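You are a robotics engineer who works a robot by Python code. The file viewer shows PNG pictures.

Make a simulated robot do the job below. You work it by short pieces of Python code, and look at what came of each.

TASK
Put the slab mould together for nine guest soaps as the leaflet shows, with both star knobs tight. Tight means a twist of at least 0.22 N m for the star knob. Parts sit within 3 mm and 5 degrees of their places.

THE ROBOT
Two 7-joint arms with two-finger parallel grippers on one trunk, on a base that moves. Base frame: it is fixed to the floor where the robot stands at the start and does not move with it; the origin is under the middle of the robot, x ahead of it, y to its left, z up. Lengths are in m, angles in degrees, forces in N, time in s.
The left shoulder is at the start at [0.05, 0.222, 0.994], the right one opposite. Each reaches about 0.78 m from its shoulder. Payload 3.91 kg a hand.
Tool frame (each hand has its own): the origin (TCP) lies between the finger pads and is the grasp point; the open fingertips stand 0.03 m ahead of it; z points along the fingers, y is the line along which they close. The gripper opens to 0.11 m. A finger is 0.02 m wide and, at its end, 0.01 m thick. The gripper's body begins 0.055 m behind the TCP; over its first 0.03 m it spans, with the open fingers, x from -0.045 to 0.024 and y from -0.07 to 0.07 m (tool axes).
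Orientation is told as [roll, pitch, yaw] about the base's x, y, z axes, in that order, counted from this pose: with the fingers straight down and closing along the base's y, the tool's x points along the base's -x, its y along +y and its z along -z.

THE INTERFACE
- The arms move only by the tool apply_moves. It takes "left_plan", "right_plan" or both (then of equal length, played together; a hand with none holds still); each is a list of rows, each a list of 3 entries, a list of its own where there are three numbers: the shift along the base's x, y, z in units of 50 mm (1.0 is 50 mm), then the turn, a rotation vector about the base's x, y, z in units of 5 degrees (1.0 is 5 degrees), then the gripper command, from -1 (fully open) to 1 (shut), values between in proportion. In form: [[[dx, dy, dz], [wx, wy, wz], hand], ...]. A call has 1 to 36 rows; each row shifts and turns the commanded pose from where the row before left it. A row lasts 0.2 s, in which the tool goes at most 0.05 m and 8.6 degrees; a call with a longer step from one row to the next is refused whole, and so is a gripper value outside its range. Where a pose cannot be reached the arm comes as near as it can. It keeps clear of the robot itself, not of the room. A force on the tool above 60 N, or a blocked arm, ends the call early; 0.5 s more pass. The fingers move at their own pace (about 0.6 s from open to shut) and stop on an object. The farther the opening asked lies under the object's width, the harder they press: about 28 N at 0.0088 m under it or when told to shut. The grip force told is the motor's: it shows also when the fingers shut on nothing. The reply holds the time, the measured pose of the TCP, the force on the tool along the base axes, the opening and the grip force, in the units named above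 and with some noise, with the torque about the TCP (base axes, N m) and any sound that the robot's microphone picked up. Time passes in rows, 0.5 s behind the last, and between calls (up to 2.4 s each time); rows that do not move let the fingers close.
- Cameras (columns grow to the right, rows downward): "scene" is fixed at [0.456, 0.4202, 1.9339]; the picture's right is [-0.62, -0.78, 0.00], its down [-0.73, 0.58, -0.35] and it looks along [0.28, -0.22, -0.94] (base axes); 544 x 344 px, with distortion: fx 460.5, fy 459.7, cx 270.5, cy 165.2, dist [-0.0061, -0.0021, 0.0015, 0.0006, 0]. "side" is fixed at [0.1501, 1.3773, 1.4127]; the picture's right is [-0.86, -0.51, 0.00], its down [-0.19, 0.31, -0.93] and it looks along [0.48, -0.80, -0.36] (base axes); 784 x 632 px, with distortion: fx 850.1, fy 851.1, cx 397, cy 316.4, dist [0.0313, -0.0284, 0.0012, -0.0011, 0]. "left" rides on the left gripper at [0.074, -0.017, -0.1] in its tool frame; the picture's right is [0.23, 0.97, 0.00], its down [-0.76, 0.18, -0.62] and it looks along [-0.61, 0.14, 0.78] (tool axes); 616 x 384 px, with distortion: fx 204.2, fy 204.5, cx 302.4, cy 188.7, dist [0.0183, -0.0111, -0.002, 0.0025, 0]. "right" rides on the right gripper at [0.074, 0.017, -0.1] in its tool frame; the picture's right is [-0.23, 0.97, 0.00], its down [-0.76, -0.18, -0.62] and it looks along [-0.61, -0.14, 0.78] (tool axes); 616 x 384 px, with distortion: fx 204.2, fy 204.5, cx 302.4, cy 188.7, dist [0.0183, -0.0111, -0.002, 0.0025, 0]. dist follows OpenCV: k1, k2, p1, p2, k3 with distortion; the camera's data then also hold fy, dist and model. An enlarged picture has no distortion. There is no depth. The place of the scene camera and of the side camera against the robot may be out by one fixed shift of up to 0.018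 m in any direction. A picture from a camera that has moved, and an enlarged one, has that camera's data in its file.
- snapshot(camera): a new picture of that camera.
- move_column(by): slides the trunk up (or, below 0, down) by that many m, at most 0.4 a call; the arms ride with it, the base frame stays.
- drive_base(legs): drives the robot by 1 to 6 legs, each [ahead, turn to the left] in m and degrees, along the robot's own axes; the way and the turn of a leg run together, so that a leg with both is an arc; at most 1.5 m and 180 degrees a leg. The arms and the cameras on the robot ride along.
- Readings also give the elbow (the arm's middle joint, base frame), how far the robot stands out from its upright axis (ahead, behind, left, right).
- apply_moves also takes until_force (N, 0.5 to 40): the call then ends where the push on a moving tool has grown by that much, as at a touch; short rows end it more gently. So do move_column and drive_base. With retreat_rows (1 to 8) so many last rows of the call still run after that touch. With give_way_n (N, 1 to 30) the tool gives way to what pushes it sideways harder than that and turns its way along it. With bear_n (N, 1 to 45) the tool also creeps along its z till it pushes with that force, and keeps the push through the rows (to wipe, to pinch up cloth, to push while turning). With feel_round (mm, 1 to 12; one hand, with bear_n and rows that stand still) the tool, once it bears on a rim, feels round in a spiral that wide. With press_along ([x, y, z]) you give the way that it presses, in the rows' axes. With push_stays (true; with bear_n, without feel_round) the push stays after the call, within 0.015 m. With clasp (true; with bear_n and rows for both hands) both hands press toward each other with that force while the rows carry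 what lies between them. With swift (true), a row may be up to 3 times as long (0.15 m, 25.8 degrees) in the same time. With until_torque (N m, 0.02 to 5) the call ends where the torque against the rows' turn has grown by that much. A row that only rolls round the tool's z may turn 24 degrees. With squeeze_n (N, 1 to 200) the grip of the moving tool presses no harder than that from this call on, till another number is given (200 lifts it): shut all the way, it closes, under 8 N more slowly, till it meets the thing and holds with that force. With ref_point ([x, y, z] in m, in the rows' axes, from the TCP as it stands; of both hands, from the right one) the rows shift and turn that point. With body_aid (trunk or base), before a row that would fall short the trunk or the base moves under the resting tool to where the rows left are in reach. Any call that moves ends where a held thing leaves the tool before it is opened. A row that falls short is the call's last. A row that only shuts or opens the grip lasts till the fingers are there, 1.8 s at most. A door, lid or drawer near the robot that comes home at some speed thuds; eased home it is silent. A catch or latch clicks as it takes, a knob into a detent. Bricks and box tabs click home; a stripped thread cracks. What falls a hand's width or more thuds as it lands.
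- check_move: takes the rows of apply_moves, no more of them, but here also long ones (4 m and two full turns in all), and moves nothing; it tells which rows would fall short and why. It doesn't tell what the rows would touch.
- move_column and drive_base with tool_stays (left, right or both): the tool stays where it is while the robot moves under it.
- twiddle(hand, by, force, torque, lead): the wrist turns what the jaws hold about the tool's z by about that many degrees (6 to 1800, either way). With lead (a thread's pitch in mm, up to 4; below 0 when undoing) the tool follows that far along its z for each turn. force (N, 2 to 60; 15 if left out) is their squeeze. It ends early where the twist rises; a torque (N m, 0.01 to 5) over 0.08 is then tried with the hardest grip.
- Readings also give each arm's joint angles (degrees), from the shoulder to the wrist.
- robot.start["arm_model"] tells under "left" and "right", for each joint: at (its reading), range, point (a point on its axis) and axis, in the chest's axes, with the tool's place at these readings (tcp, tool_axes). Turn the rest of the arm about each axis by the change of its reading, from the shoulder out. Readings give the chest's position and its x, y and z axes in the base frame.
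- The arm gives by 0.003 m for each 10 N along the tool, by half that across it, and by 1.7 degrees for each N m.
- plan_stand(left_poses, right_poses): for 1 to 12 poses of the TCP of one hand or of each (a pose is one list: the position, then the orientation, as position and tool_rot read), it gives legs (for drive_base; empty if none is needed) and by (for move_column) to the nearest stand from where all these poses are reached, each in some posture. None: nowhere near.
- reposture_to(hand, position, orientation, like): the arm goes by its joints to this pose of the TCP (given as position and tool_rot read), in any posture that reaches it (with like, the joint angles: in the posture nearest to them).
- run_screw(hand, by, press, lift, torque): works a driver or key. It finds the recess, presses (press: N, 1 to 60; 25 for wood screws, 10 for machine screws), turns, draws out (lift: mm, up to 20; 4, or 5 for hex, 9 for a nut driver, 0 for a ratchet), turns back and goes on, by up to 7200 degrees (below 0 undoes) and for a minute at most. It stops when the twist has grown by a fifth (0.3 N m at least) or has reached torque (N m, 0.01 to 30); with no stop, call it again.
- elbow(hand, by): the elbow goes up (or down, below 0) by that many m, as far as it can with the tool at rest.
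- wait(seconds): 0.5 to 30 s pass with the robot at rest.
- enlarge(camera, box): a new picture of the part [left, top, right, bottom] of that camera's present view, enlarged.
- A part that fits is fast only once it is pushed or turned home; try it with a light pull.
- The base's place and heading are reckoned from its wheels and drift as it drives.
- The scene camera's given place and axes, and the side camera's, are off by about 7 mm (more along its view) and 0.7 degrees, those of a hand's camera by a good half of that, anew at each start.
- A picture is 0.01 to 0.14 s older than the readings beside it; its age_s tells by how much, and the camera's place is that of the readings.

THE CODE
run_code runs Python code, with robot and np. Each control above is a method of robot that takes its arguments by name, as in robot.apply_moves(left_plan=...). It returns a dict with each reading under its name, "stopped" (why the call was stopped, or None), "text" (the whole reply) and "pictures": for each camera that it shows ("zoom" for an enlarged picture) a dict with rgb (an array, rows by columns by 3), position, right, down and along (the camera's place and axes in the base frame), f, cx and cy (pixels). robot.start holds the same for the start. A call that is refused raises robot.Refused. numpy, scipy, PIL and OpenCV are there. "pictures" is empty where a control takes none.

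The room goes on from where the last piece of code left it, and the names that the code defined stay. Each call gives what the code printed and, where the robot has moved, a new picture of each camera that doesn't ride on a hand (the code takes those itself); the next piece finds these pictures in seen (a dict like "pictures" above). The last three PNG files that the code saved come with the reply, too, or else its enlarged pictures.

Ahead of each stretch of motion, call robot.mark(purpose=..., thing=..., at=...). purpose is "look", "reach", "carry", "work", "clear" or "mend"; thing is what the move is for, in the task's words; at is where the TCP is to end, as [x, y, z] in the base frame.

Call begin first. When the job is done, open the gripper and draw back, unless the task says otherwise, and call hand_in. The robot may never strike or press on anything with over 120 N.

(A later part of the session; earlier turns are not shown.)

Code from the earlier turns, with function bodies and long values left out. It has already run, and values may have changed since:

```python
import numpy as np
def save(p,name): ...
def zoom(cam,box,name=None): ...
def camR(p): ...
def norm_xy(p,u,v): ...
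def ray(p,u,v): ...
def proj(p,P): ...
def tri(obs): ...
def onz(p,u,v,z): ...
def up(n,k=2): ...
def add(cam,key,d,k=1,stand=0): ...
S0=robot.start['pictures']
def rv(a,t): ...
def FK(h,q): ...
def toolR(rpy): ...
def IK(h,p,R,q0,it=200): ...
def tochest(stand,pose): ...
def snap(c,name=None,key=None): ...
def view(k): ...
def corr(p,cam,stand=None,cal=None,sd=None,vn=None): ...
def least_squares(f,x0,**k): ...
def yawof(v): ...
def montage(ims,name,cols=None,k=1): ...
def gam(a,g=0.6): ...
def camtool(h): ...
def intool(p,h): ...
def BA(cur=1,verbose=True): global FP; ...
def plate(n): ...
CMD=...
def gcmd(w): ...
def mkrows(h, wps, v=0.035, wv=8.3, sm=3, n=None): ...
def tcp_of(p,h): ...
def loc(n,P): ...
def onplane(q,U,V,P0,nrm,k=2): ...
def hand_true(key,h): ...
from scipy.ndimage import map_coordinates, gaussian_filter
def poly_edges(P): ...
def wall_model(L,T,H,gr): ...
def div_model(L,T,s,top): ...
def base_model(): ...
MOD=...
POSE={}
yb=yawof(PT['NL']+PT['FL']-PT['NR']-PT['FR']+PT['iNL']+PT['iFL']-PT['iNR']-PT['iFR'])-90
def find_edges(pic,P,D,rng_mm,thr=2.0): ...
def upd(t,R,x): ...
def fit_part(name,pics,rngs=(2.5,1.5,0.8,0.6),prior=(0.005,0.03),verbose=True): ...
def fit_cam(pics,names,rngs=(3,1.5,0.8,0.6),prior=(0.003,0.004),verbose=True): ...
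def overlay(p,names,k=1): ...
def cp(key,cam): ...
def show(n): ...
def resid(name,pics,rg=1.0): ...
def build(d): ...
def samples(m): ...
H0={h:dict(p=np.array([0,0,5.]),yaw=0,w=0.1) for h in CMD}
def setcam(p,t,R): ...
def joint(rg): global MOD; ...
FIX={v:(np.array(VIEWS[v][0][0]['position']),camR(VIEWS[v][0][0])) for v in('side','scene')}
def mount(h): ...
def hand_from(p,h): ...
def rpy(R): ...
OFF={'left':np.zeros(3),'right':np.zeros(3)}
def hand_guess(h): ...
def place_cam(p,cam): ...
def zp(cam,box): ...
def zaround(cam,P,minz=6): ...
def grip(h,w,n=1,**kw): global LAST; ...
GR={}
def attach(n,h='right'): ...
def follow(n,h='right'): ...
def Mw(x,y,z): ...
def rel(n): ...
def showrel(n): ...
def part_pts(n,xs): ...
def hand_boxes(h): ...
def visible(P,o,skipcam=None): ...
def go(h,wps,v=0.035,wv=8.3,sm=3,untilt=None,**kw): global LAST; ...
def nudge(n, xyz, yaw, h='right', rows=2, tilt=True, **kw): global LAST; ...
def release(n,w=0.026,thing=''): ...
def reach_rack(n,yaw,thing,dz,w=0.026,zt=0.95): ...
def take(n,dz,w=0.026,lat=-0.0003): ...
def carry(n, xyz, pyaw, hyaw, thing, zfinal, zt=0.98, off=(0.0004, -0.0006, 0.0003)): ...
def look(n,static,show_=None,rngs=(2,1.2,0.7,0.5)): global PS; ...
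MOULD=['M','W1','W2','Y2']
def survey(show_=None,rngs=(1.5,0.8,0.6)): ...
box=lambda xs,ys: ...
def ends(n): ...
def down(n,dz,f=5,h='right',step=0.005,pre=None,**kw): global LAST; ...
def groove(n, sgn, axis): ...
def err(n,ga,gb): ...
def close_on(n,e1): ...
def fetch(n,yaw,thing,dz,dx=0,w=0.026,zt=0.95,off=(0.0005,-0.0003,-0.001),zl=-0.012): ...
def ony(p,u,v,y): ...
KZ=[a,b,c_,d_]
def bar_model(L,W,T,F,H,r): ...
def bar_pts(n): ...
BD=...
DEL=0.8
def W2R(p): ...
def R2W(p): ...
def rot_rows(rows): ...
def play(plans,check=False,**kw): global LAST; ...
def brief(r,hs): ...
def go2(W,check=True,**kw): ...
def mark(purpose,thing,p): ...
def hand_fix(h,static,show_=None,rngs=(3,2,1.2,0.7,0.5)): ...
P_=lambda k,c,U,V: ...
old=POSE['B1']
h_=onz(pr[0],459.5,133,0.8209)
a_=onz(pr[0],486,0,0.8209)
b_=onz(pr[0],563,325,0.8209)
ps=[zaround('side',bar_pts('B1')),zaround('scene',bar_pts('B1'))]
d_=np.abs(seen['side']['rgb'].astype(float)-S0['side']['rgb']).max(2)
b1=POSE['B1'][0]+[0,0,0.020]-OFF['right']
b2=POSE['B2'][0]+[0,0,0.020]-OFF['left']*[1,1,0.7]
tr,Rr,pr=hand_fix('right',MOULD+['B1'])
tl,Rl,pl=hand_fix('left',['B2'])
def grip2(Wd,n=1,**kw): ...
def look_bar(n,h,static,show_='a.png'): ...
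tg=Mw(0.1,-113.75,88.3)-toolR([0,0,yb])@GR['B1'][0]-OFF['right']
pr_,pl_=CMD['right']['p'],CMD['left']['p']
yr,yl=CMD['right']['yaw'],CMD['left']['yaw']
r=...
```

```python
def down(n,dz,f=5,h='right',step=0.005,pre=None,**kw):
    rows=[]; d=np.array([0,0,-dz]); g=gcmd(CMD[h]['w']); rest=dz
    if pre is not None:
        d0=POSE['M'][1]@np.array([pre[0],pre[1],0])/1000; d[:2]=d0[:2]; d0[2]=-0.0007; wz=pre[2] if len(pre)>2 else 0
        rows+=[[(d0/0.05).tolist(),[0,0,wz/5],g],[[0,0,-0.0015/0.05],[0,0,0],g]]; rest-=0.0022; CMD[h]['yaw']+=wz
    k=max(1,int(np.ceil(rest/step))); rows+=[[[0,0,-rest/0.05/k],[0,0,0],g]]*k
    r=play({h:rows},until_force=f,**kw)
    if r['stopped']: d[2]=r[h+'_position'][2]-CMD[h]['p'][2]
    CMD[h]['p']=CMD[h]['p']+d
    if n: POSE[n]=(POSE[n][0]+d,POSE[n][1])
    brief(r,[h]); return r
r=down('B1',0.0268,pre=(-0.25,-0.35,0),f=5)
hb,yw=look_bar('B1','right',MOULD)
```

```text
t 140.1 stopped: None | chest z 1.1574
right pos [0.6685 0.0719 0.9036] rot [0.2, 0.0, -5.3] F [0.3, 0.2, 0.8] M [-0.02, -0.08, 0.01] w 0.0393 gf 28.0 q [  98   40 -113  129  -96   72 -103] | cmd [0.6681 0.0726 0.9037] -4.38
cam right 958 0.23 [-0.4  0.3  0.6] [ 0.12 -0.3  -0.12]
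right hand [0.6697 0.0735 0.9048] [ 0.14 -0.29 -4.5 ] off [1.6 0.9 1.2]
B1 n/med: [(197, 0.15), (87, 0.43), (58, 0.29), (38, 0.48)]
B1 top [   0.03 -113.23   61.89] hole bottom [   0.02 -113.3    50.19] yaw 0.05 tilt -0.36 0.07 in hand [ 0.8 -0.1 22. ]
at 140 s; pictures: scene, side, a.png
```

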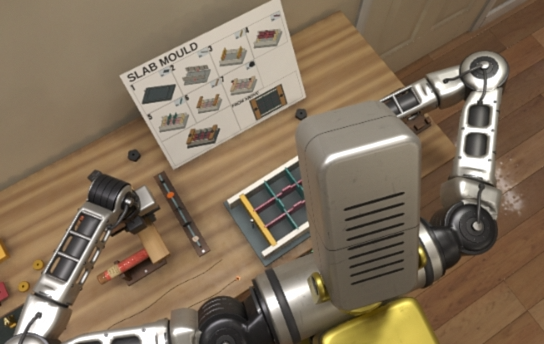

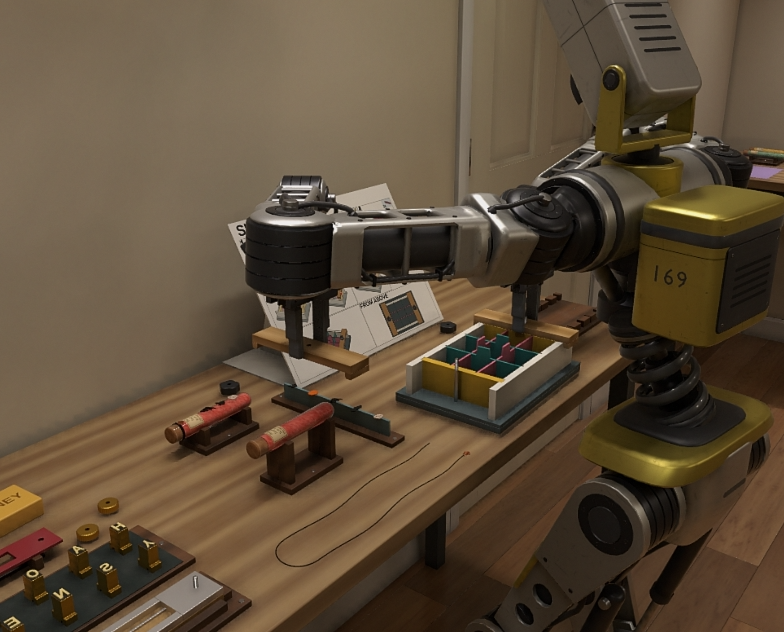

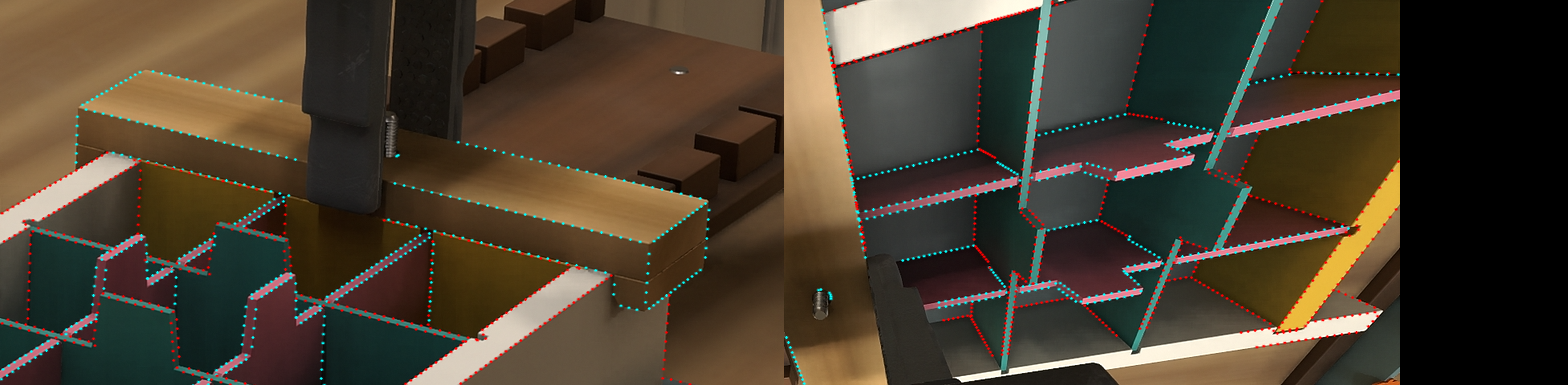

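```python
def kz(i,U,V,ox,oy): return (KZ[i],(U+.5)/2-.5+ox,(V+.5)/2-.5+oy)
KP={'KR':tri([kz(0,291,218,250,200),kz(2,329,227,120,50)]),'KL':tri([kz(1,261,147,250,200),kz(3,267,236,120,50)])}; print(KP)
for n,i,L in [('KR',2,[(329,351),(454,255),(201,255),(405,133),(252,133)]),('KL',3,[(325,120),(406,238),(300,358),(146,310),(163,162)])]:
    v=[onz(*kz(i,*uv,120,50),KP[n][0][2]-0.0008)-KP[n][0] for uv in L]; a=np.degrees(np.angle(sum(np.exp(5j*np.radians(yawof(x))) for x in v)))/5
    print(n,[(round(yawof(x)),round(1000*np.linalg.norm(x[:2]),1)) for x in v],a); POSE[n]=(KP[n][0],rv([0,0,1],np.radians(a)))
def knob_model(r0,a,rh):
    th=np.arange(60)*np.pi/30; rr=r0+a*np.cos(5*th)
    E=poly_edges([(x*np.cos(t),x*np.sin(t),-0.8) for x,t in zip(rr,th)])+poly_edges([(rh*np.cos(t),rh*np.sin(t),0) for t in th[::2]])
    return dict(E=[(a/1000,b/1000) for a,b in E],B=np.array([((-9,-9,-15),(9,9,-1))],float)/1000)
MOD['K']=knob_model(15.1,0.9,3.15)
sv={h:dict(CMD[h]) for h in CMD}; CMD.update(H0)
for n,ps in(('KR',[KZ[0],KZ[2]]),('KL',[KZ[1],KZ[3]])): fit_part(n,ps,rngs=(0.6,0.4),prior=(0.002,0.002)); show(n)
montage([gam(overlay(KZ[i],['KR','KL'])[o[0]:o[0]+240,o[1]:o[1]+310],0.6) for i,o in enumerate([(200,250),(200,250),(50,120),(50,120)])],'a.png')
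CMD.update(sv)
c=POSE['KR'][0]; o=FIX['side'][0]; dirn=(o-c)*[1,1,0]; dirn/=np.linalg.norm(dirn)
print('body bottom',onplane(KZ[0],(350+.5)/2-.5+250,(434+.5)/2-.5+200,c+dirn*0.0152,dirn,1),'top edge',onplane(KZ[0],(350+.5)/2-.5+250,(304+.5)/2-.5+200,c+dirn*0.0152,dirn,1),'table',POSE['B2'][0][2]-BD[4]/1000)
s0=place_cam(S0['scene'],'scene'); s1=place_cam(S0['side'],'side'); print('leaflet',tri([(s0,120,76),(s1,228,224)]),tri([(s0,173,169),(s1,299,386)]),tri([(s0,305,96),(s1,443,318)]))
```

```text
{'KR': (array([ 0.8603, -0.0002,  0.8159]), [0.0, 0.0]), 'KL': (array([1.0437, 0.4291, 0.8163]), [0.0002, 0.0002])}
KR [(141, np.float64(17.3)), (-141, np.float64(16.4)), (64, np.float64(16.8)), (-75, np.float64(17.2)), (-4, np.float64(16.8))] -3.075118915197362
KL [(-58, np.float64(16.6)), (-129, np.float64(17.1)), (161, np.float64(16.9)), (86, np.float64(16.9)), (16, np.float64(17.2))] 15.420637192967323
KR n/med: [(75, 0.32), (57, 0.52)]
KR [860.2  -0.1 816. ] [-2.04 -1.46 -3.01]
KL n/med: [(73, 0.47), (59, 0.53)]
KL [1043.6  429.2  816.5] [-1.7  -2.07 15.49]
body bottom [0.8487 0.011  0.8033] top edge [0.8489 0.0111 0.8146] table 0.9408195261960128
leaflet (array([1.0935, 0.3497, 1.0653]), [0.0002, 0.0002]) (array([0.9449, 0.3688, 0.8124]), [0.0, 0.0]) (array([ 0.8974, -0.0471,  0.8065]), [0.0012, 0.0012])
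at 140 s; pictures: a.png
```

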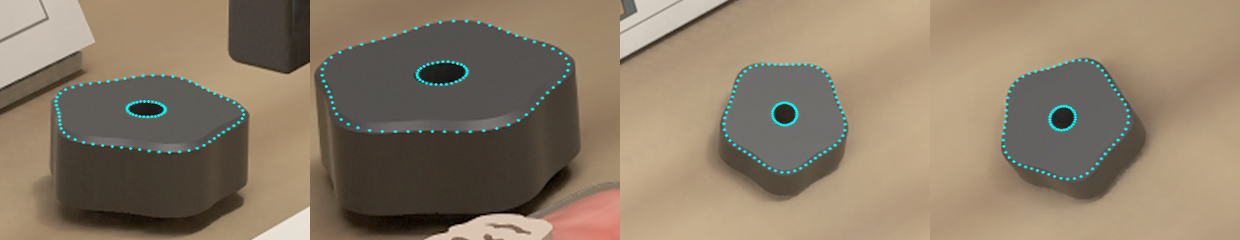

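```python
def knob_model():
    th=np.arange(60)*np.pi/30; rr=15.8+1.2*np.cos(5*th)
    E=poly_edges([(x*np.cos(t),x*np.sin(t),-1.1) for x,t in zip(rr,th)])+poly_edges([(3.15*np.cos(t),3.15*np.sin(t),0) for t in th])
    return dict(E=[(a/1000,b/1000) for a,b in E],B=np.array([((-9,-9,-15),(9,9,-1))],float)/1000)
MOD['K']=knob_model(); POSE['KR']=(KP['KR'][0],rv([0,0,1],np.radians(-3.05))); POSE['KL']=(KP['KL'][0],rv([0,0,1],np.radians(15.45)))
mark("clear","first clamp bar of the slab mould",CMD['right']['p']); grip2({'right':0.054}); GR.pop('B1'); MOULD.append('B1')
OFF['left']=np.array([0.0002,0.0003,0.0013]); tg=Mw(0,113.85,88.3)-toolR([0,0,yb+180])@GR['B2'][0]-OFF['left']
pr_=CMD['right']['p']; yr=CMD['right']['yaw']; OFF['right']=np.array([0.001,0.0005,0]); k=POSE['KR'][0]-OFF['right']
mark("carry","second clamp bar of the slab mould",tg-[0,0,0.0266])
r=go2({'right':[(pr_+[0,0,0.015],yr,0.054,0.012),([pr_[0],pr_[1],0.955],yr,0.054,0.025),([k[0],k[1],0.95],-2.9,0.054,0.03),(k+[0,0,0.045],-2.9,0.05,0.022)],
       'left':[([tg[0],tg[1],0.968],yb+179.9,0,0.03),(tg+[0,0,0.012],yb+179.9,0,0.02),(tg,yb+179.9,0,0.008)]})
follow('B2','left')
hb,yw=look_bar('B2','left',MOULD)
```

```text
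t 140.6 stopped: None | chest z 1.1573
right pos [0.6699 0.0724 0.9037] rot [0.1, 0.0, -5.3] F [0.8, 0.4, 0.2] M [-0.03, -0.02, 0.04] w 0.0536 gf 0.1 q [  98   40 -113  129  -97   72 -103] | cmd [0.6681 0.0726 0.9037] -4.38
t 144.3 stopped: None | chest z 1.1573
right pos [ 0.8593 -0.0012  0.8606] rot [0.1, 0.2, -3.6] F [-0.5, 0.1, 0.6] M [-0.02, -0.01, 0.02] w 0.0507 gf 0.1 q [  88   26 -108   75  -86   71 -144] | cmd [ 0.8593 -0.0007  0.8609] -2.9
left pos [0.6879 0.2998 0.9278] rot [0.2, -0.2, 174.2] F [0.2, -0.2, -0.6] M [0.02, -0.03, -0.01] w 0.0397 gf 28.5 q [ 105   34 -114  136  -93   70  112] | cmd [0.6874 0.2995 0.9282] 175.32
cam left 1151 0.16 [1.2 1.5 0. ] [ 0.03  0.16 -0.13]
left hand [0.6885 0.3015 0.9297] [ -0.02  -0.16 175.19] off [1.1 2.  1.5]
B2 n/med: [(209, 0.18), (71, 0.33), (65, 0.16), (67, 0.11), (55, 0.45)]
B2 top [  0.88 115.78  88.39] hole bottom [  0.89 115.69  76.69] yaw -0.09 tilt -0.41 -0.05 in hand [-0.3 -0.1 20.4]
at 144 s; pictures: scene, side, a.png
```

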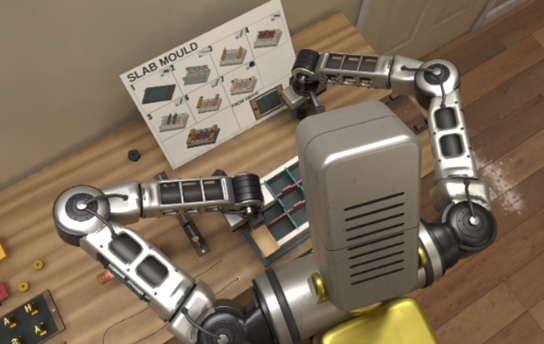

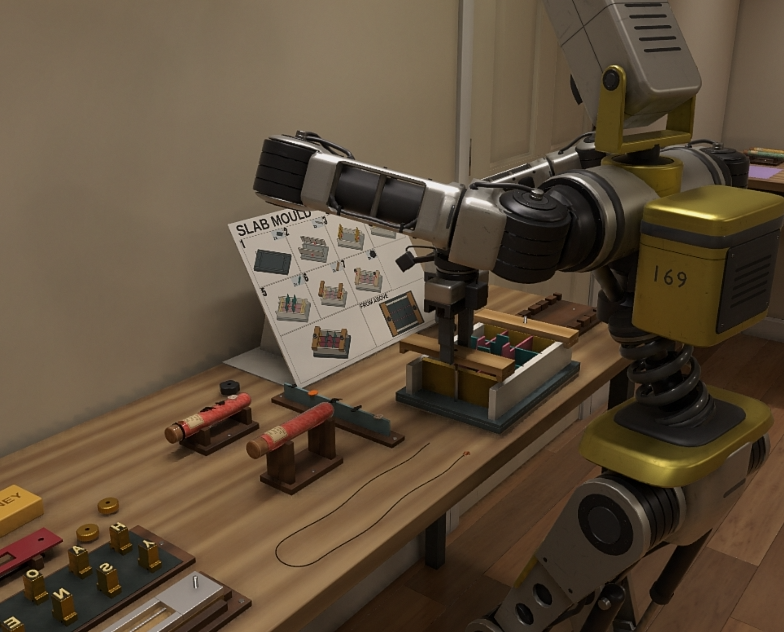

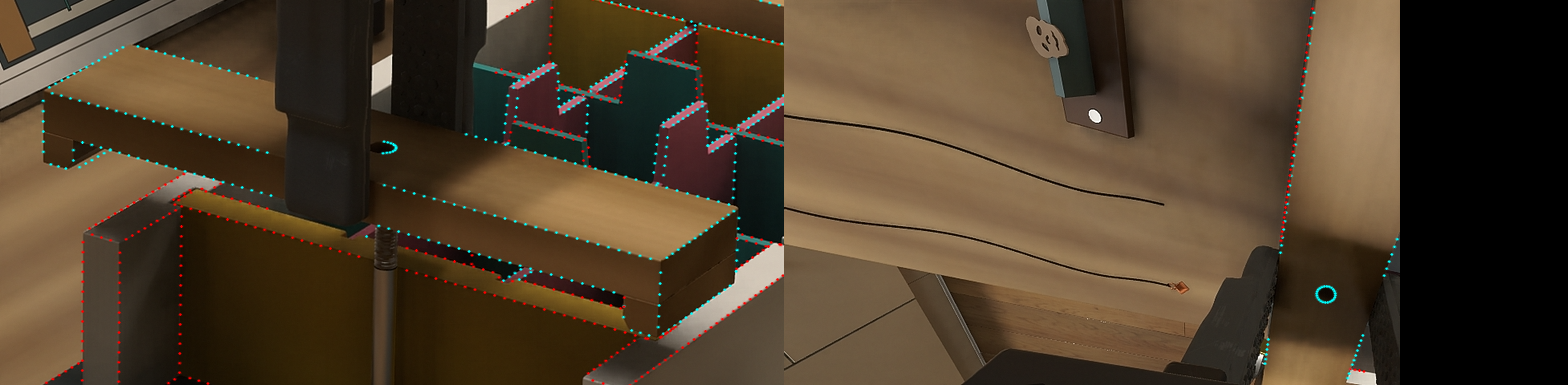

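```python
def shift(h,dmm,dyaw=0):
    d=POSE['M'][1]@np.array(dmm,float)/1000; r=play({h:[[(d/0.05).tolist(),[0,0,dyaw/5],gcmd(CMD[h]['w'])]]}); CMD[h]['p']=CMD[h]['p']+d; CMD[h]['yaw']+=dyaw; brief(r,[h])
shift('left',[-0.1-hb[0],113.85-hb[1],-1.2])
hb,yw=look_bar('B2','left',MOULD); e=np.array([-0.1,113.85])-hb[:2]
if np.linalg.norm(e)<0.8:
    r=down('B2',(hb[2]-50.1+0.9)/1000,h='left',pre=(0.8*e[0],0.8*e[1],0),f=5); hb,yw=look_bar('B2','left',MOULD)
```

```text
t 144.8 stopped: None | chest z 1.1573
left pos [0.6876 0.3001 0.9272] rot [0.1, -0.2, 174.2] F [-0.6, 0.0, -0.8] M [0.01, 0.0, 0.01] w 0.0397 gf 27.8 q [ 104   33 -114  136  -93   70  113] | cmd [0.6863 0.2977 0.927 ] 175.32
cam left 1132 0.18 [ 0.3 -0.1 -0.6] [ 0.04  0.16 -0.14]
left hand [0.6874 0.2999 0.9281] [ -0.03  -0.16 175.18] off [1.1 2.1 1.1]
B2 n/med: [(216, 0.14), (72, 0.08), (65, 0.14), (65, 0.18), (51, 0.33)]
B2 top [ -0.05 114.09  86.87] hole bottom [ -0.04 114.01  75.17] yaw -0.14 tilt -0.37 -0.03 in hand [-0.2 -0.2 20.3]
t 146.6 stopped: None | chest z 1.1595
left pos [0.6865 0.2996 0.9022] rot [0.1, -0.2, 174.2] F [0.2, 0.2, 1.4] M [0.03, 0.03, -0.01] w 0.0397 gf 27.9 q [ 101   31 -117  135  -98   68  114] | cmd [0.6862 0.2976 0.9011] 175.32
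cam left 948 0.29 [ 0.6 -1.   0.4] [-0.01  0.35 -0.19]
left hand [0.6873 0.299  0.903 ] [  0.04  -0.35 175.13] off [1.1 1.3 1.9]
B2 n/med: [(204, 0.15), (75, 0.11), (42, 0.18), (42, 0.34), (33, 0.21)]
B2 top [ -0.09 113.14  62.01] hole bottom [ -0.1  113.08  50.31] yaw -0.15 tilt -0.32 0.05 in hand [-0.2 -0.2 20. ]
at 147 s; pictures: scene, side, a.png
```

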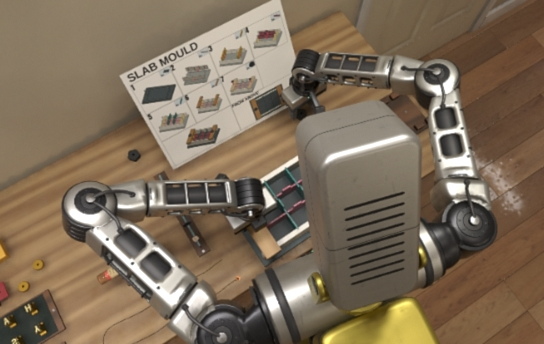

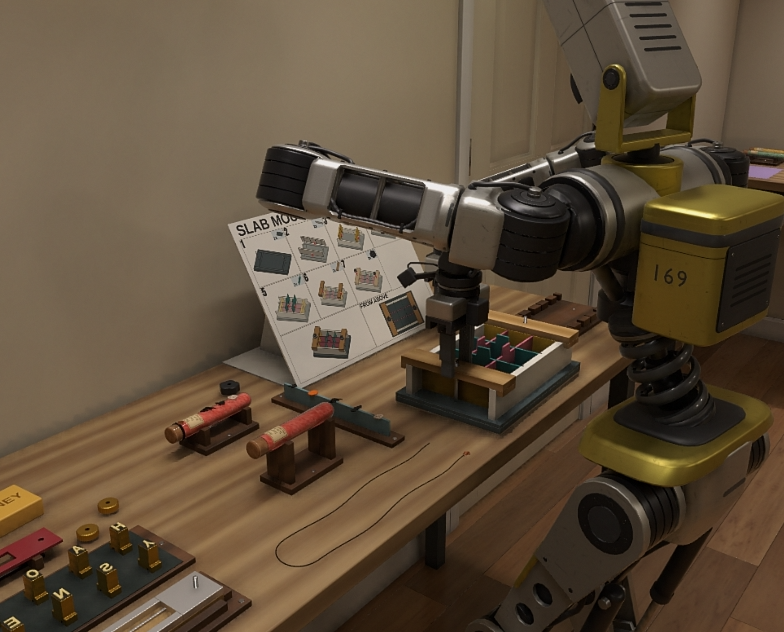

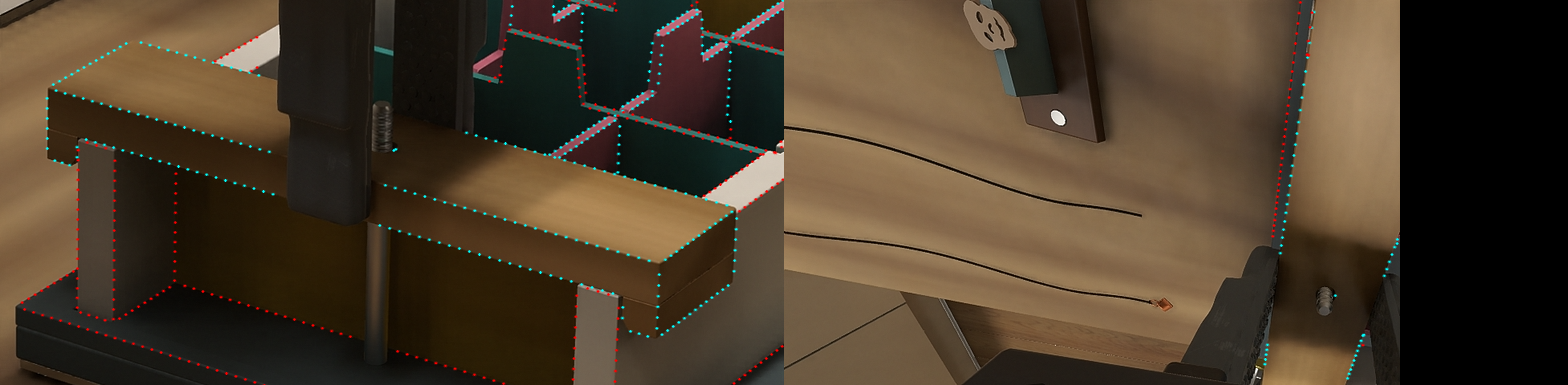

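```python
def knob_px(p,guess):
    # centre of the dark hole near the predicted place
    u,v=proj(p,guess)[0]; g=gaussian_filter(np.asarray(p['rgb'],float).mean(2),1.5); ppm=p['f']/((guess-p['position'])@np.array(p['along']))/1000
    Y,X=np.mgrid[:g.shape[0],:g.shape[1]]; m=(X-u)**2+(Y-v)**2<(7*ppm)**2; lo=np.percentile(g[m],6); hi=np.percentile(g[m],55)
    from scipy.ndimage import label
    L,k=label(m&(g<(lo+hi)/2)); j=np.argmax(np.bincount(L.ravel())[1:])+1; return X[L==j].mean(),Y[L==j].mean(),np.sqrt((L==j).sum()/np.pi)/ppm
def knob_fix(h,n,show_):
    p=zaround(h,POSE[n][0]+np.array([[x,y,0] for x in(-.02,.02) for y in(-.02,.02)])); u,v,rad=knob_px(p,POSE[n][0]); d=POSE[n][0]-onz(p,u,v,POSE[n][0][2]); print('hole r',round(rad,2),'shift',np.round(1000*d,1))
    assert 2<rad<4.2
    OFF[h]=OFF[h]+d; p=place_cam(p,h); fit_cam([p],[n],rngs=(0.8,0.5),prior=(0.002,0.0005)); t,R=hand_from(p,h); OFF[h]=t-CMD[h]['p']; print(h,'from knob',np.round(1000*(t-POSE[n][0]),1),'off',np.round(1000*OFF[h],1))
    montage([gam(overlay(p,[n]))],show_); return t
knob_fix('right','KR','a.png')
mark("clear","second clamp bar of the slab mould",CMD['left']['p']); grip2({'left':0.054}); GR.pop('B2'); MOULD.append('B2')
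kr=POSE['KR'][0]+[0,0,0.018]-OFF['right']*[1,1,0.5]; pl_=CMD['left']['p']; yl=CMD['left']['yaw']; OFF['left']=np.array([0,0.0005,0.0015]); kl=POSE['KL'][0]-OFF['left']
mark("reach","both star knobs",kl+[0,0,0.018])
r=go2({'right':[(kr+[0,0,0.018],-3.0,0.05,0.008),(kr,-3.0,0.05,0.012)],
       'left':[(pl_+[0,0,0.015],yl,0.054,0.012),([pl_[0],pl_[1],0.96],yl,0.054,0.025),([0.92,0.445,0.96],267.45,0.05),([kl[0],kl[1]+0.002,0.94],267.45,0.05,0.028),(kl+[0,0,0.045],267.45,0.05,0.02)]})
knob_fix('right','KR','a.png'); knob_fix('left','KL','b.png')
```

```text
hole r 3.18 shift [-0.7 -0.4  0. ]
cam right 119 1.0 [ 0.2 -0.1 -0.8] [-0. -0.  0.]
right from knob [-0.5 -0.4 44.3] off [ 0.5  0.1 -0.7]
t 147.2 stopped: None | chest z 1.1595
left pos [0.6865 0.2995 0.9021] rot [0.1, -0.2, 174.2] F [0.5, 0.1, -0.6] M [-0.01, 0.0, 0.03] w 0.0547 gf 0.0 q [ 101   31 -117  135  -98   68  114] | cmd [0.6862 0.2976 0.9011] 175.32
t 152.7 stopped: None | chest z 1.1592
right pos [ 0.861  -0.0021  0.8353] rot [0.1, 0.2, -3.7] F [0.0, 0.1, 0.5] M [-0.02, 0.01, 0.0] w 0.0507 gf 0.1 q [  85   25 -109   73  -88   69 -145] | cmd [ 0.8598 -0.0003  0.8343] -3.0
left pos [1.0445 0.431  0.8604] rot [0.0, 0.0, -93.7] F [-0.6, 0.0, 0.0] M [0.01, -0.03, 0.02] w 0.0517 gf 0.0 q [  89   34 -115   51  -74   70  118] | cmd [1.0437 0.4286 0.8598] 267.45
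hole r 3.04 shift [ 0.9 -0.7  0. ]
cam right 119 1.32 [-0.9  0.3  1.4] [-0.   -0.01  0.  ]
right from knob [-0.  -0.4 19. ] off [ 0.5 -0.4  0.6]
hole r 3.2 shift [-1.5  0.6  0. ]
cam left 104 1.28 [ 0.1 -0.8 -1.7] [ 0.   -0.   -0.01]
left from knob [-1.4 -0.2 43.3] off [-1.4  0.3 -0.2]
at 153 s; pictures: scene, side, a.png, b.png
```

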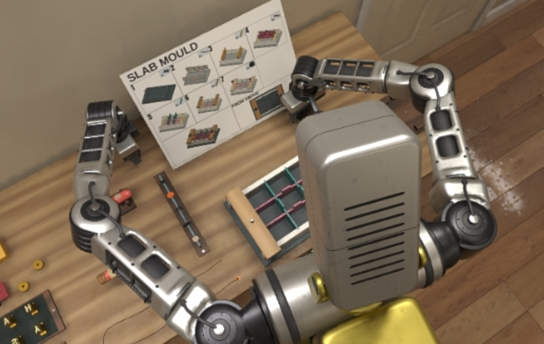

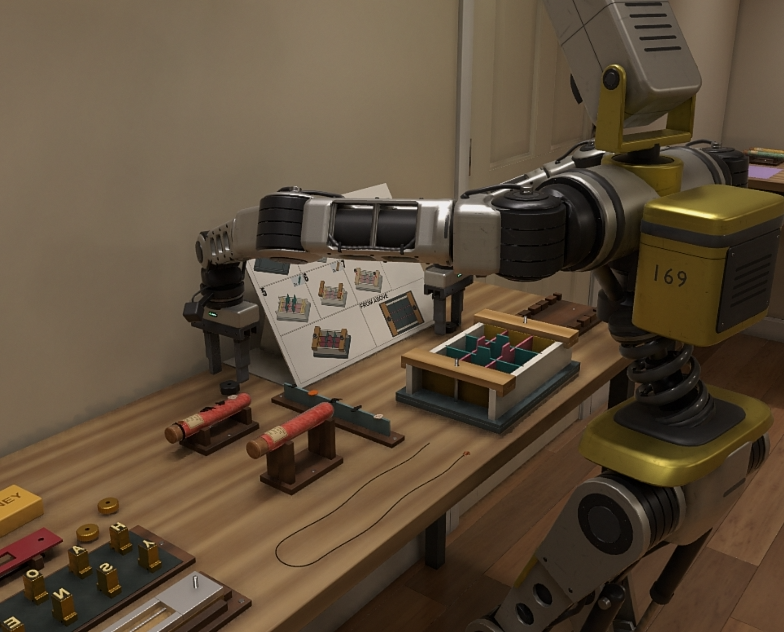

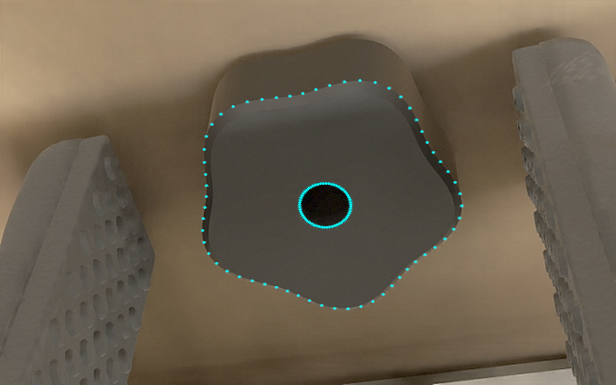

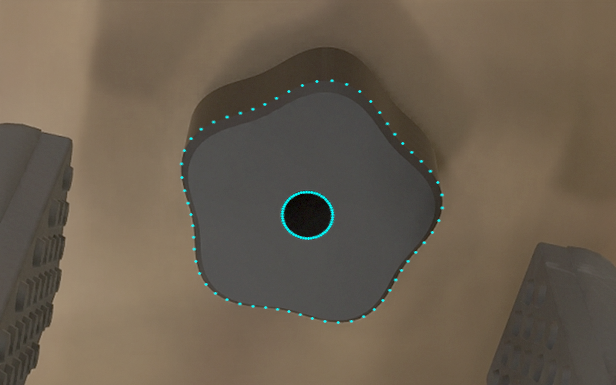

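```python
OFF['left'][2]=0.0003; kl=POSE['KL'][0]+[0,0,0.0185]-OFF['left']
r=go2({'left':[(kl+[0,0,0.018],267.6,0.05,0.008),(kl,267.6,0.05,0.012)]})
t=knob_fix('left','KL','a.png')
if not r['stopped'] and np.linalg.norm(r['left_contact_force'])<2.5 and np.linalg.norm((t-POSE['KL'][0])[:2])<0.0015:
    r=grip2({'left':0,'right':0})
    for h,n in(('left','KL'),('right','KR')):
        th,Rh=hand_guess(h); GR[n]=(Rh.T@(POSE[n][0]-th),Rh.T@POSE[n][1]); print(n,GR[n][0])
def knob_in_hand(h,n,show_=None):
    follow(n,h); p=zaround(h,POSE[n][0]+np.array([[x,y,0] for x in(-.02,.02) for y in(-.02,.02)])); u,v,rad=knob_px(p,POSE[n][0]); POSE[n]=(onz(p,u,v,POSE[n][0][2]),POSE[n][1])
    th,Rh=hand_guess(h); GR[n]=(Rh.T@(POSE[n][0]-th),GR[n][1]); print(n,'hole r',round(rad,2),'in hand',np.round(GR[n][0]*1000,2)); return gam(overlay(p,[n]))
if 'KL' in GR: montage([knob_in_hand('left','KL'),knob_in_hand('right','KR')],'a.png')
```

```text
t 154.2 stopped: None | chest z 1.1592
left pos [1.0444 0.4285 0.8346] rot [0.0, 0.0, -93.2] F [-0.6, 0.3, -0.4] M [-0.03, -0.01, 0.01] w 0.0517 gf 0.2 q [  85   32 -115   47  -74   68  116] | cmd [1.0451 0.4288 0.8345] 267.6
hole r 3.1 shift [ 0.6 -0.6  0. ]
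cam left 112 1.13 [-0.   0.2  0.3] [-0. -0. -0.]
left from knob [ 0.6 -0.3 18.8] off [-0.8 -0.   0.6]
t 155.1 stopped: None | chest z 1.1592
left pos [1.0446 0.4285 0.8344] rot [0.0, 0.0, -93.2] F [0.3, 0.1, -1.2] M [-0.02, 0.02, 0.05] w 0.0315 gf 27.4 q [  85   32 -115   47  -74   68  116] | cmd [1.0451 0.4288 0.8345] 267.6
right pos [ 0.861  -0.0021  0.8353] rot [0.1, 0.2, -3.7] F [0.5, -0.2, 0.2] M [0.02, 0.02, -0.01] w 0.0317 gf 27.7 q [  85   25 -109   73  -88   69 -145] | cmd [ 0.8598 -0.0003  0.8343] -3.0
KL [ 0.0003 -0.0006  0.0188]
KR [0.     0.0004 0.019 ]
KL hole r 3.11 in hand [ 0.2  -0.09 18.77]
KR hole r 3.06 in hand [-0.04 -0.01 19.  ]
at 155 s; pictures: scene, side, a.png
```

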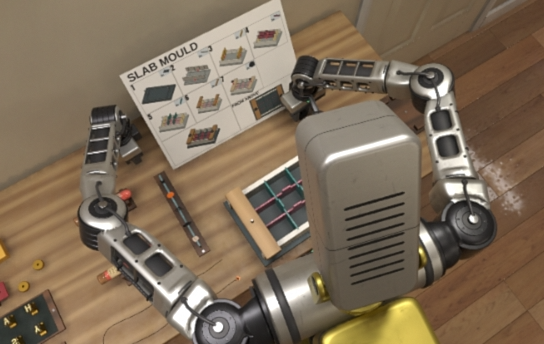

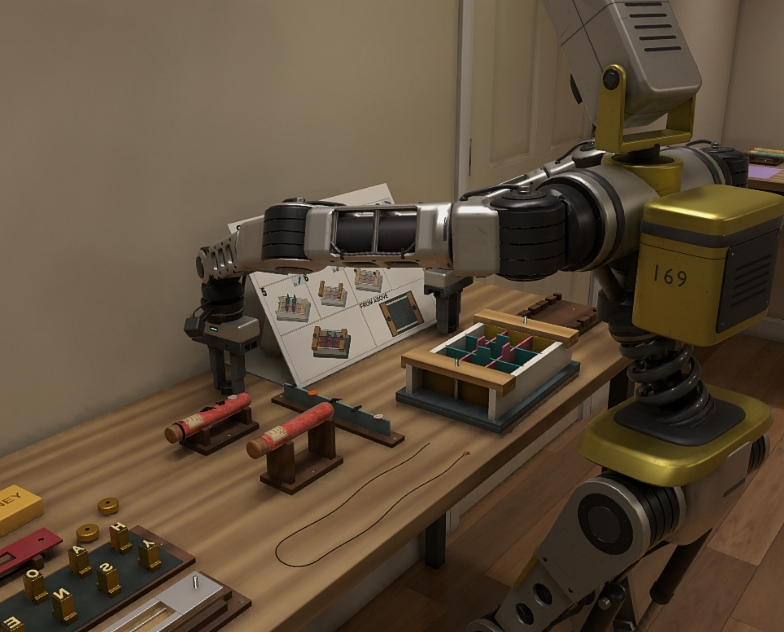

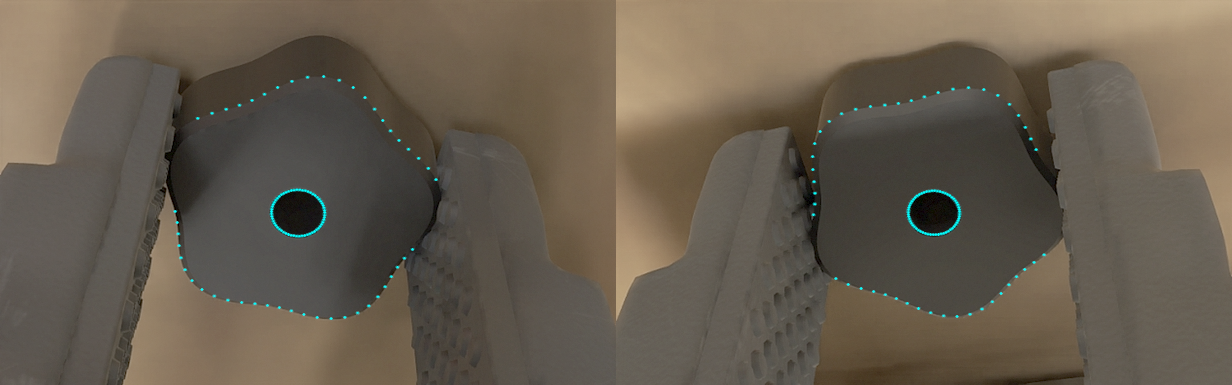

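```python
OFF['right']=np.array([0.0014,0.0005,0.0003]); tg=Mw(0.15,-113.75,92.0+19)-OFF['right']
pr_,pl_=CMD['right']['p'],CMD['left']['p']; yr,yl=CMD['right']['yaw'],CMD['left']['yaw']
mark("carry","right star knob",tg-[0,0,0.003])
r=go2({'right':[(pr_+[0,0,0.015],yr,0,0.012),([pr_[0]-0.005,pr_[1],0.96],yr,0,0.028),([tg[0],tg[1],0.965],40,0,0.03),(tg+[0,0,0.012],40,0,0.02),(tg,40,0,0.008)],
       'left':[(pl_+[0,0,0.015],yl,0,0.012),([pl_[0]-0.005,pl_[1]+0.004,0.95],yl,0,0.028),([0.95,0.445,0.97],yl,0),([0.85,0.44,0.97],225,0)]})
def look_knob(h,n,stud,show_='a.png'):
    th,Rh,pr=hand_fix(h,MOULD); im=knob_in_hand(h,n); POSE[n]=(th+Rh@GR[n][0],Rh@GR[n][1]); t,R=rel(n); b=t-R[:,2]*15.7
    print(n,'top',np.round(t,2),'bottom',np.round(b,2),'to go',np.round(np.array(stud)-b[:2],2))
    ps=zaround('side',POSE[n][0]+np.array([[0,0,0.01],[0,0,-0.03]]),minz=10)
    montage([gam(overlay(ps,[n])[125:510,84:700],0.7),im],show_); return b
b=look_knob('right','KR',(0.15,-113.75))
```

```text
t 159.0 stopped: None | chest z 1.1596
right pos [0.6682 0.0717 0.9312] rot [0.1, 0.1, 38.9] F [-0.7, -0.1, -0.3] M [0.01, 0.0, 0.01] w 0.0317 gf 28.0 q [ 100   41 -109  130  -92   76 -148] | cmd [0.6677 0.0725 0.9317] 40.0
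left pos [0.8501 0.4429 0.9702] rot [-0.1, -0.1, -136.1] F [0.1, -0.8, 0.3] M [0.03, 0.0, 0.02] w 0.0315 gf 28.0 q [ 112   64 -116  116  -84   80  110] | cmd [0.85 0.44 0.97] 225.0
cam right 1062 0.18 [-0.7  0.8  0.6] [ 0.12  0.06 -0.5 ]
right hand [0.6686 0.0734 0.9326] [ 0.13 -0.03 39.5 ] off [0.9 0.9 0.9]
KR hole r 3.05 in hand [-0.07 -0.02 19.  ]
KR top [  -0.37 -113.32   92.58] bottom [  -0.39 -113.29   76.88] to go [ 0.54 -0.46]
at 159 s; pictures: scene, side, a.png
```

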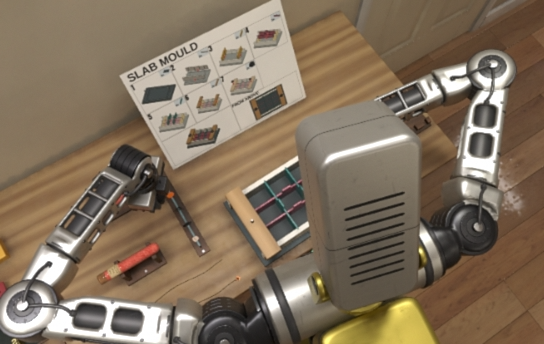

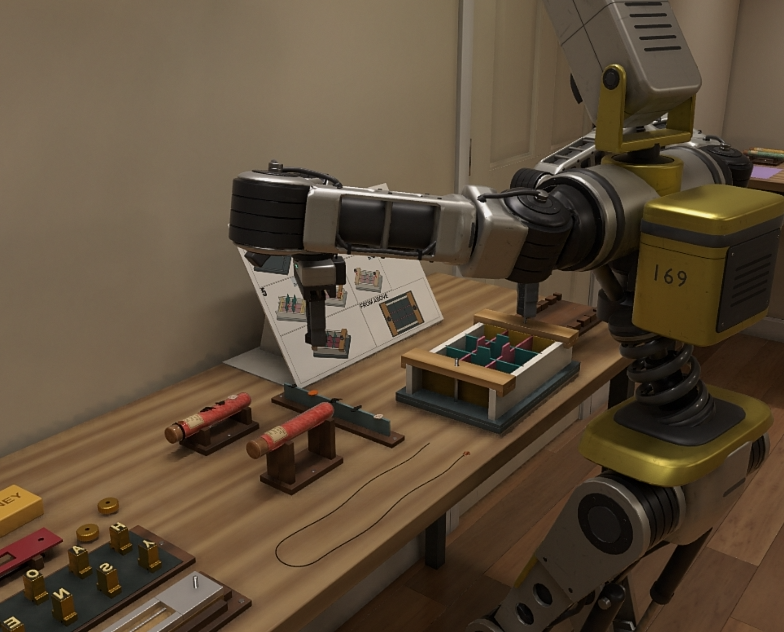

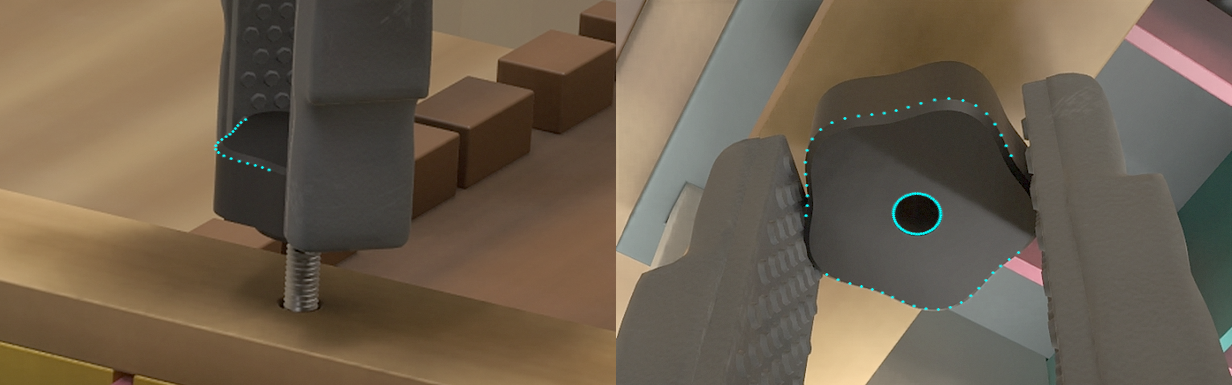

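```python
r=down('KR',0.010,pre=(0.5,-0.45,0),f=3,step=0.0015)
b=look_knob('right','KR',(0.15,-113.75))
```

```text
t 161.4 stopped: stopped in row 8 (right hand): the force on the tool changed by as much as was asked; the commanded pose now lies on the row's line, as far along as the tool got | chest z 1.1596
right pos [0.6689 0.0724 0.9225] rot [0.1, 0.1, 38.9] F [0.0, 0.4, -1.0] M [0.01, 0.02, 0.03] w 0.0317 gf 27.9 q [  98   41 -110  129  -94   75 -148] | cmd [0.6682 0.072  0.9225] 40.0
cam right 952 0.18 [ 0.1  0.2 -1.4] [ 0.19  0.12 -0.45]
right hand [0.6692 0.0729 0.922 ] [ 0.22 -0.03 39.55] off [ 1.   1.  -0.5]
KR hole r 3.06 in hand [-0.08 -0.01 19.  ]
KR top [   0.23 -113.67   82.  ] bottom [   0.2  -113.62   66.3 ] to go [-0.05 -0.13]
at 161 s; pictures: scene, side, a.png
```

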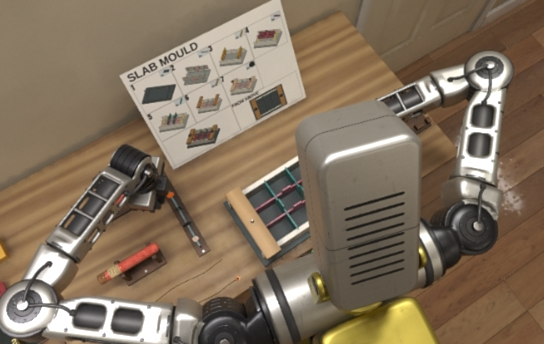

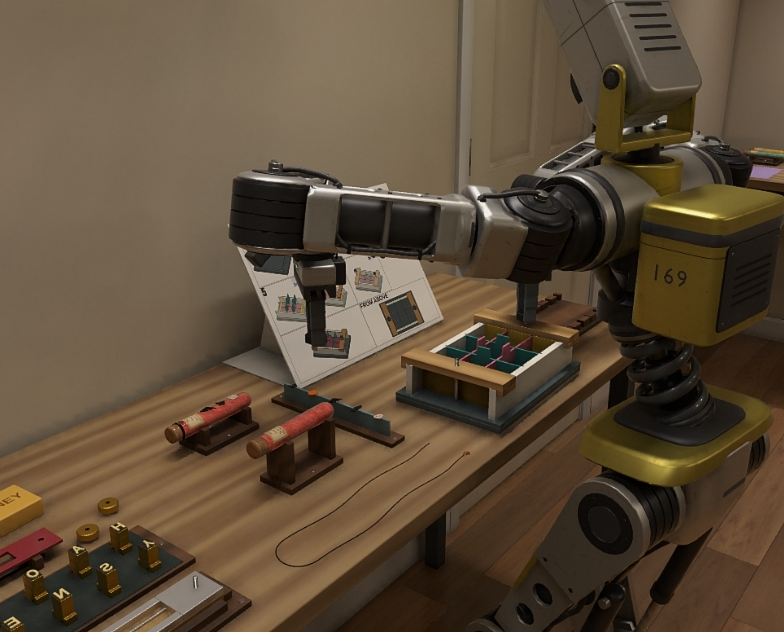

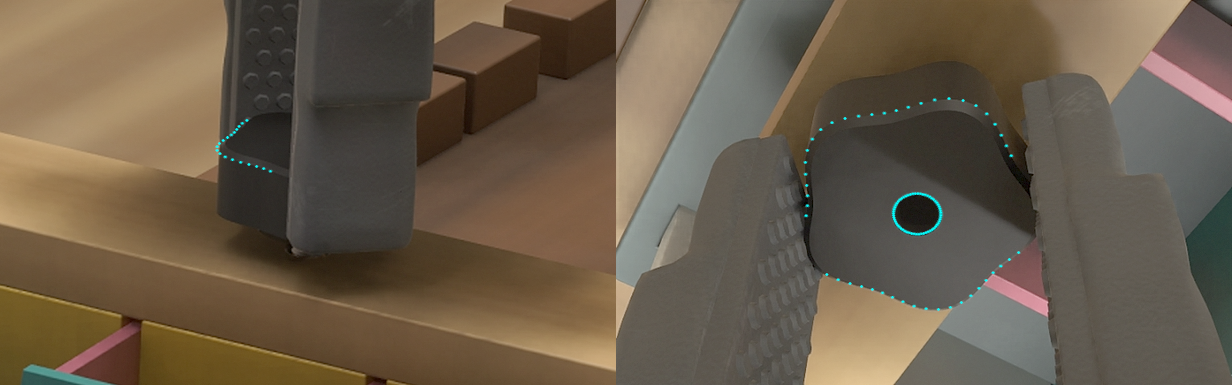

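```python
mark("work","right star knob",CMD['right']['p']-[0,0,0.0046])
def resync(h,r):
    y=r[h+'_tool_rot'][2]+DEL; CMD[h]['yaw']+= (y-CMD[h]['yaw']+180)%360-180; CMD[h]['p'][2]=r[h+'_position'][2]; CMD[h]['held']=r[h+'_gripper_width']; OFF[h][2]=0
r=play({'right':[[[0,0,0],[0,0,-a/5],1.0] for a in [8,16]+[21]*12+[16,8]]},bear_n=3,until_torque=0.2); CMD['right']['yaw']-=300; resync('right',r); brief(r,['right'])
b=look_knob('right','KR',(0.15,-113.75))
```

```text
t 165.2 stopped: None | chest z 1.1596
right pos [0.6689 0.072  0.9202] rot [-0.1, 0.2, 99.1] F [1.1, 1.3, 1.8] M [0.0, 0.0, 0.05] w 0.0317 gf 28.2 q [  81   43  -92  130 -100   88  151] | cmd [0.6682 0.072  0.9202] -260.1
cam right 724 0.24 [ 0.1 -0.2  0.8] [ 0.05  0.1  -0.1 ]
right hand [0.6693 0.0728 0.9211] [ 0.09 -0.07 99.8 ] off [1.1 0.8 0.9]
KR hole r 3.09 in hand [-0.11 -0.03 19.  ]
KR top [   0.29 -113.78   81.08] bottom [   0.27 -113.77   65.38] to go [-0.12  0.02]
at 165 s; pictures: scene, side, a.png
```

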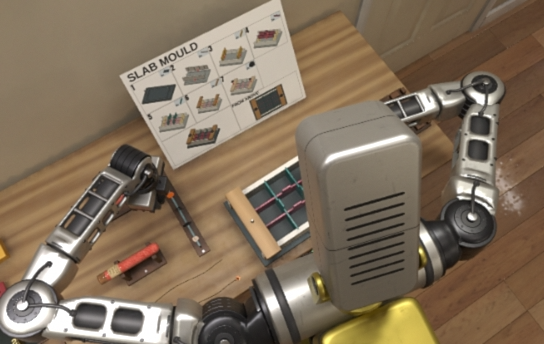

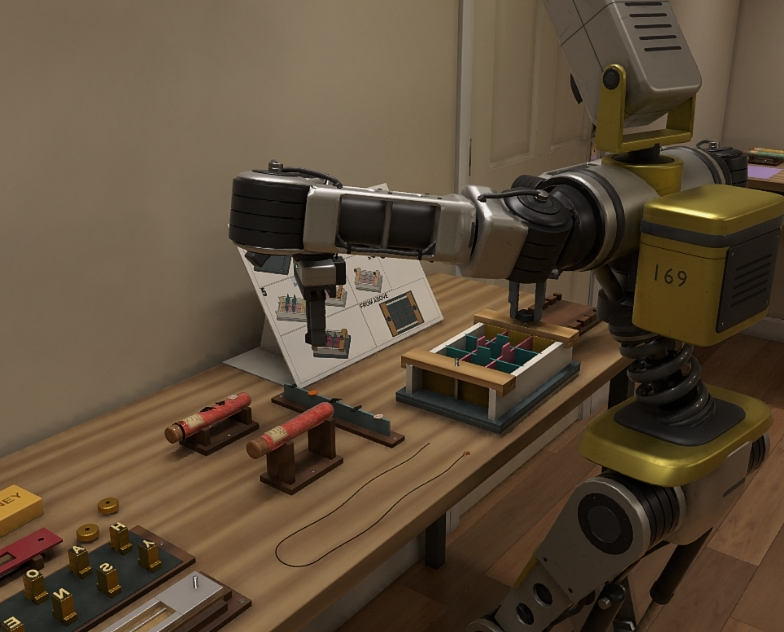

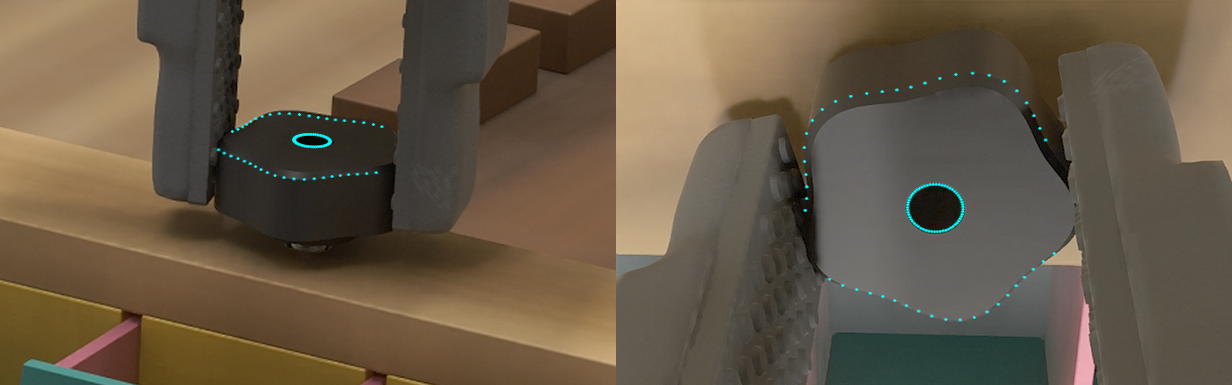

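```python
r=robot.twiddle(hand="right",by=1700,force=15,torque=0.33,lead=1.0); LAST=r; resync('right',r); CMD['right']['w']=r['right_gripper_width']; brief(r,['right'])
def knob_state(h,n,stud,show_='a.png'):
    th,Rh,pr=hand_fix(h,MOULD); g=Mw(stud[0],stud[1],78)
    p=zaround(h,g+np.array([[x,y,0] for x in(-.022,.022) for y in(-.022,.022)])); setcam(p,pr[0]['position'],camR(pr[0])); u,v,rad=knob_px(p,g); o,d=ray(p,u,v); s=((g-o)[:2]@d[:2])/(d[:2]@d[:2]); P=o+d*s
    POSE[n]=(P,POSE[n][1]); print(n,'hole r',round(rad,2),'top',np.round(rel(n)[0],2),'hand',np.round(1000*POSE['M'][1].T@(th-POSE['M'][0]),1))
    ps=zaround('side',g+np.array([[0,0,0.01],[0,0,-0.03]]),minz=10)
    montage([gam(overlay(ps,['B1','B2'])[125:510,84:700],0.7),gam(p['rgb'])],show_); return p
p=knob_state('right','KR',(0.2,-113.75))
```

```text
t 221.8 stopped: the twist at the wrist rose to the torque asked for | chest z 1.1596
right pos [0.6674 0.0729 0.9169] rot [0.1, -0.9, -73.4] F [1.2, 0.7, 0.9] M [0.02, -0.01, 0.01] w 0.0496 gf 0.0 q [  67   42  -78  130 -106   98  -38] | cmd [0.6682 0.072  0.9169] -432.6
  > fingers rolled: 1165.0
  > strokes: 10
  > stopped: the twist at the wrist rose to the torque asked for
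cam right 1050 0.26 [-0.   2.2 -0.5] [-1.06 -0.15 -0.09]
right hand [0.6694 0.0732 0.9178] [ -0.18  -1.05 -72.69] off [1.2 1.2 0.9]
KR hole r 2.53 top [   0.38 -113.73   79.32] hand [   0.4 -113.5   96.9]
at 222 s; pictures: scene, side, a.png
```

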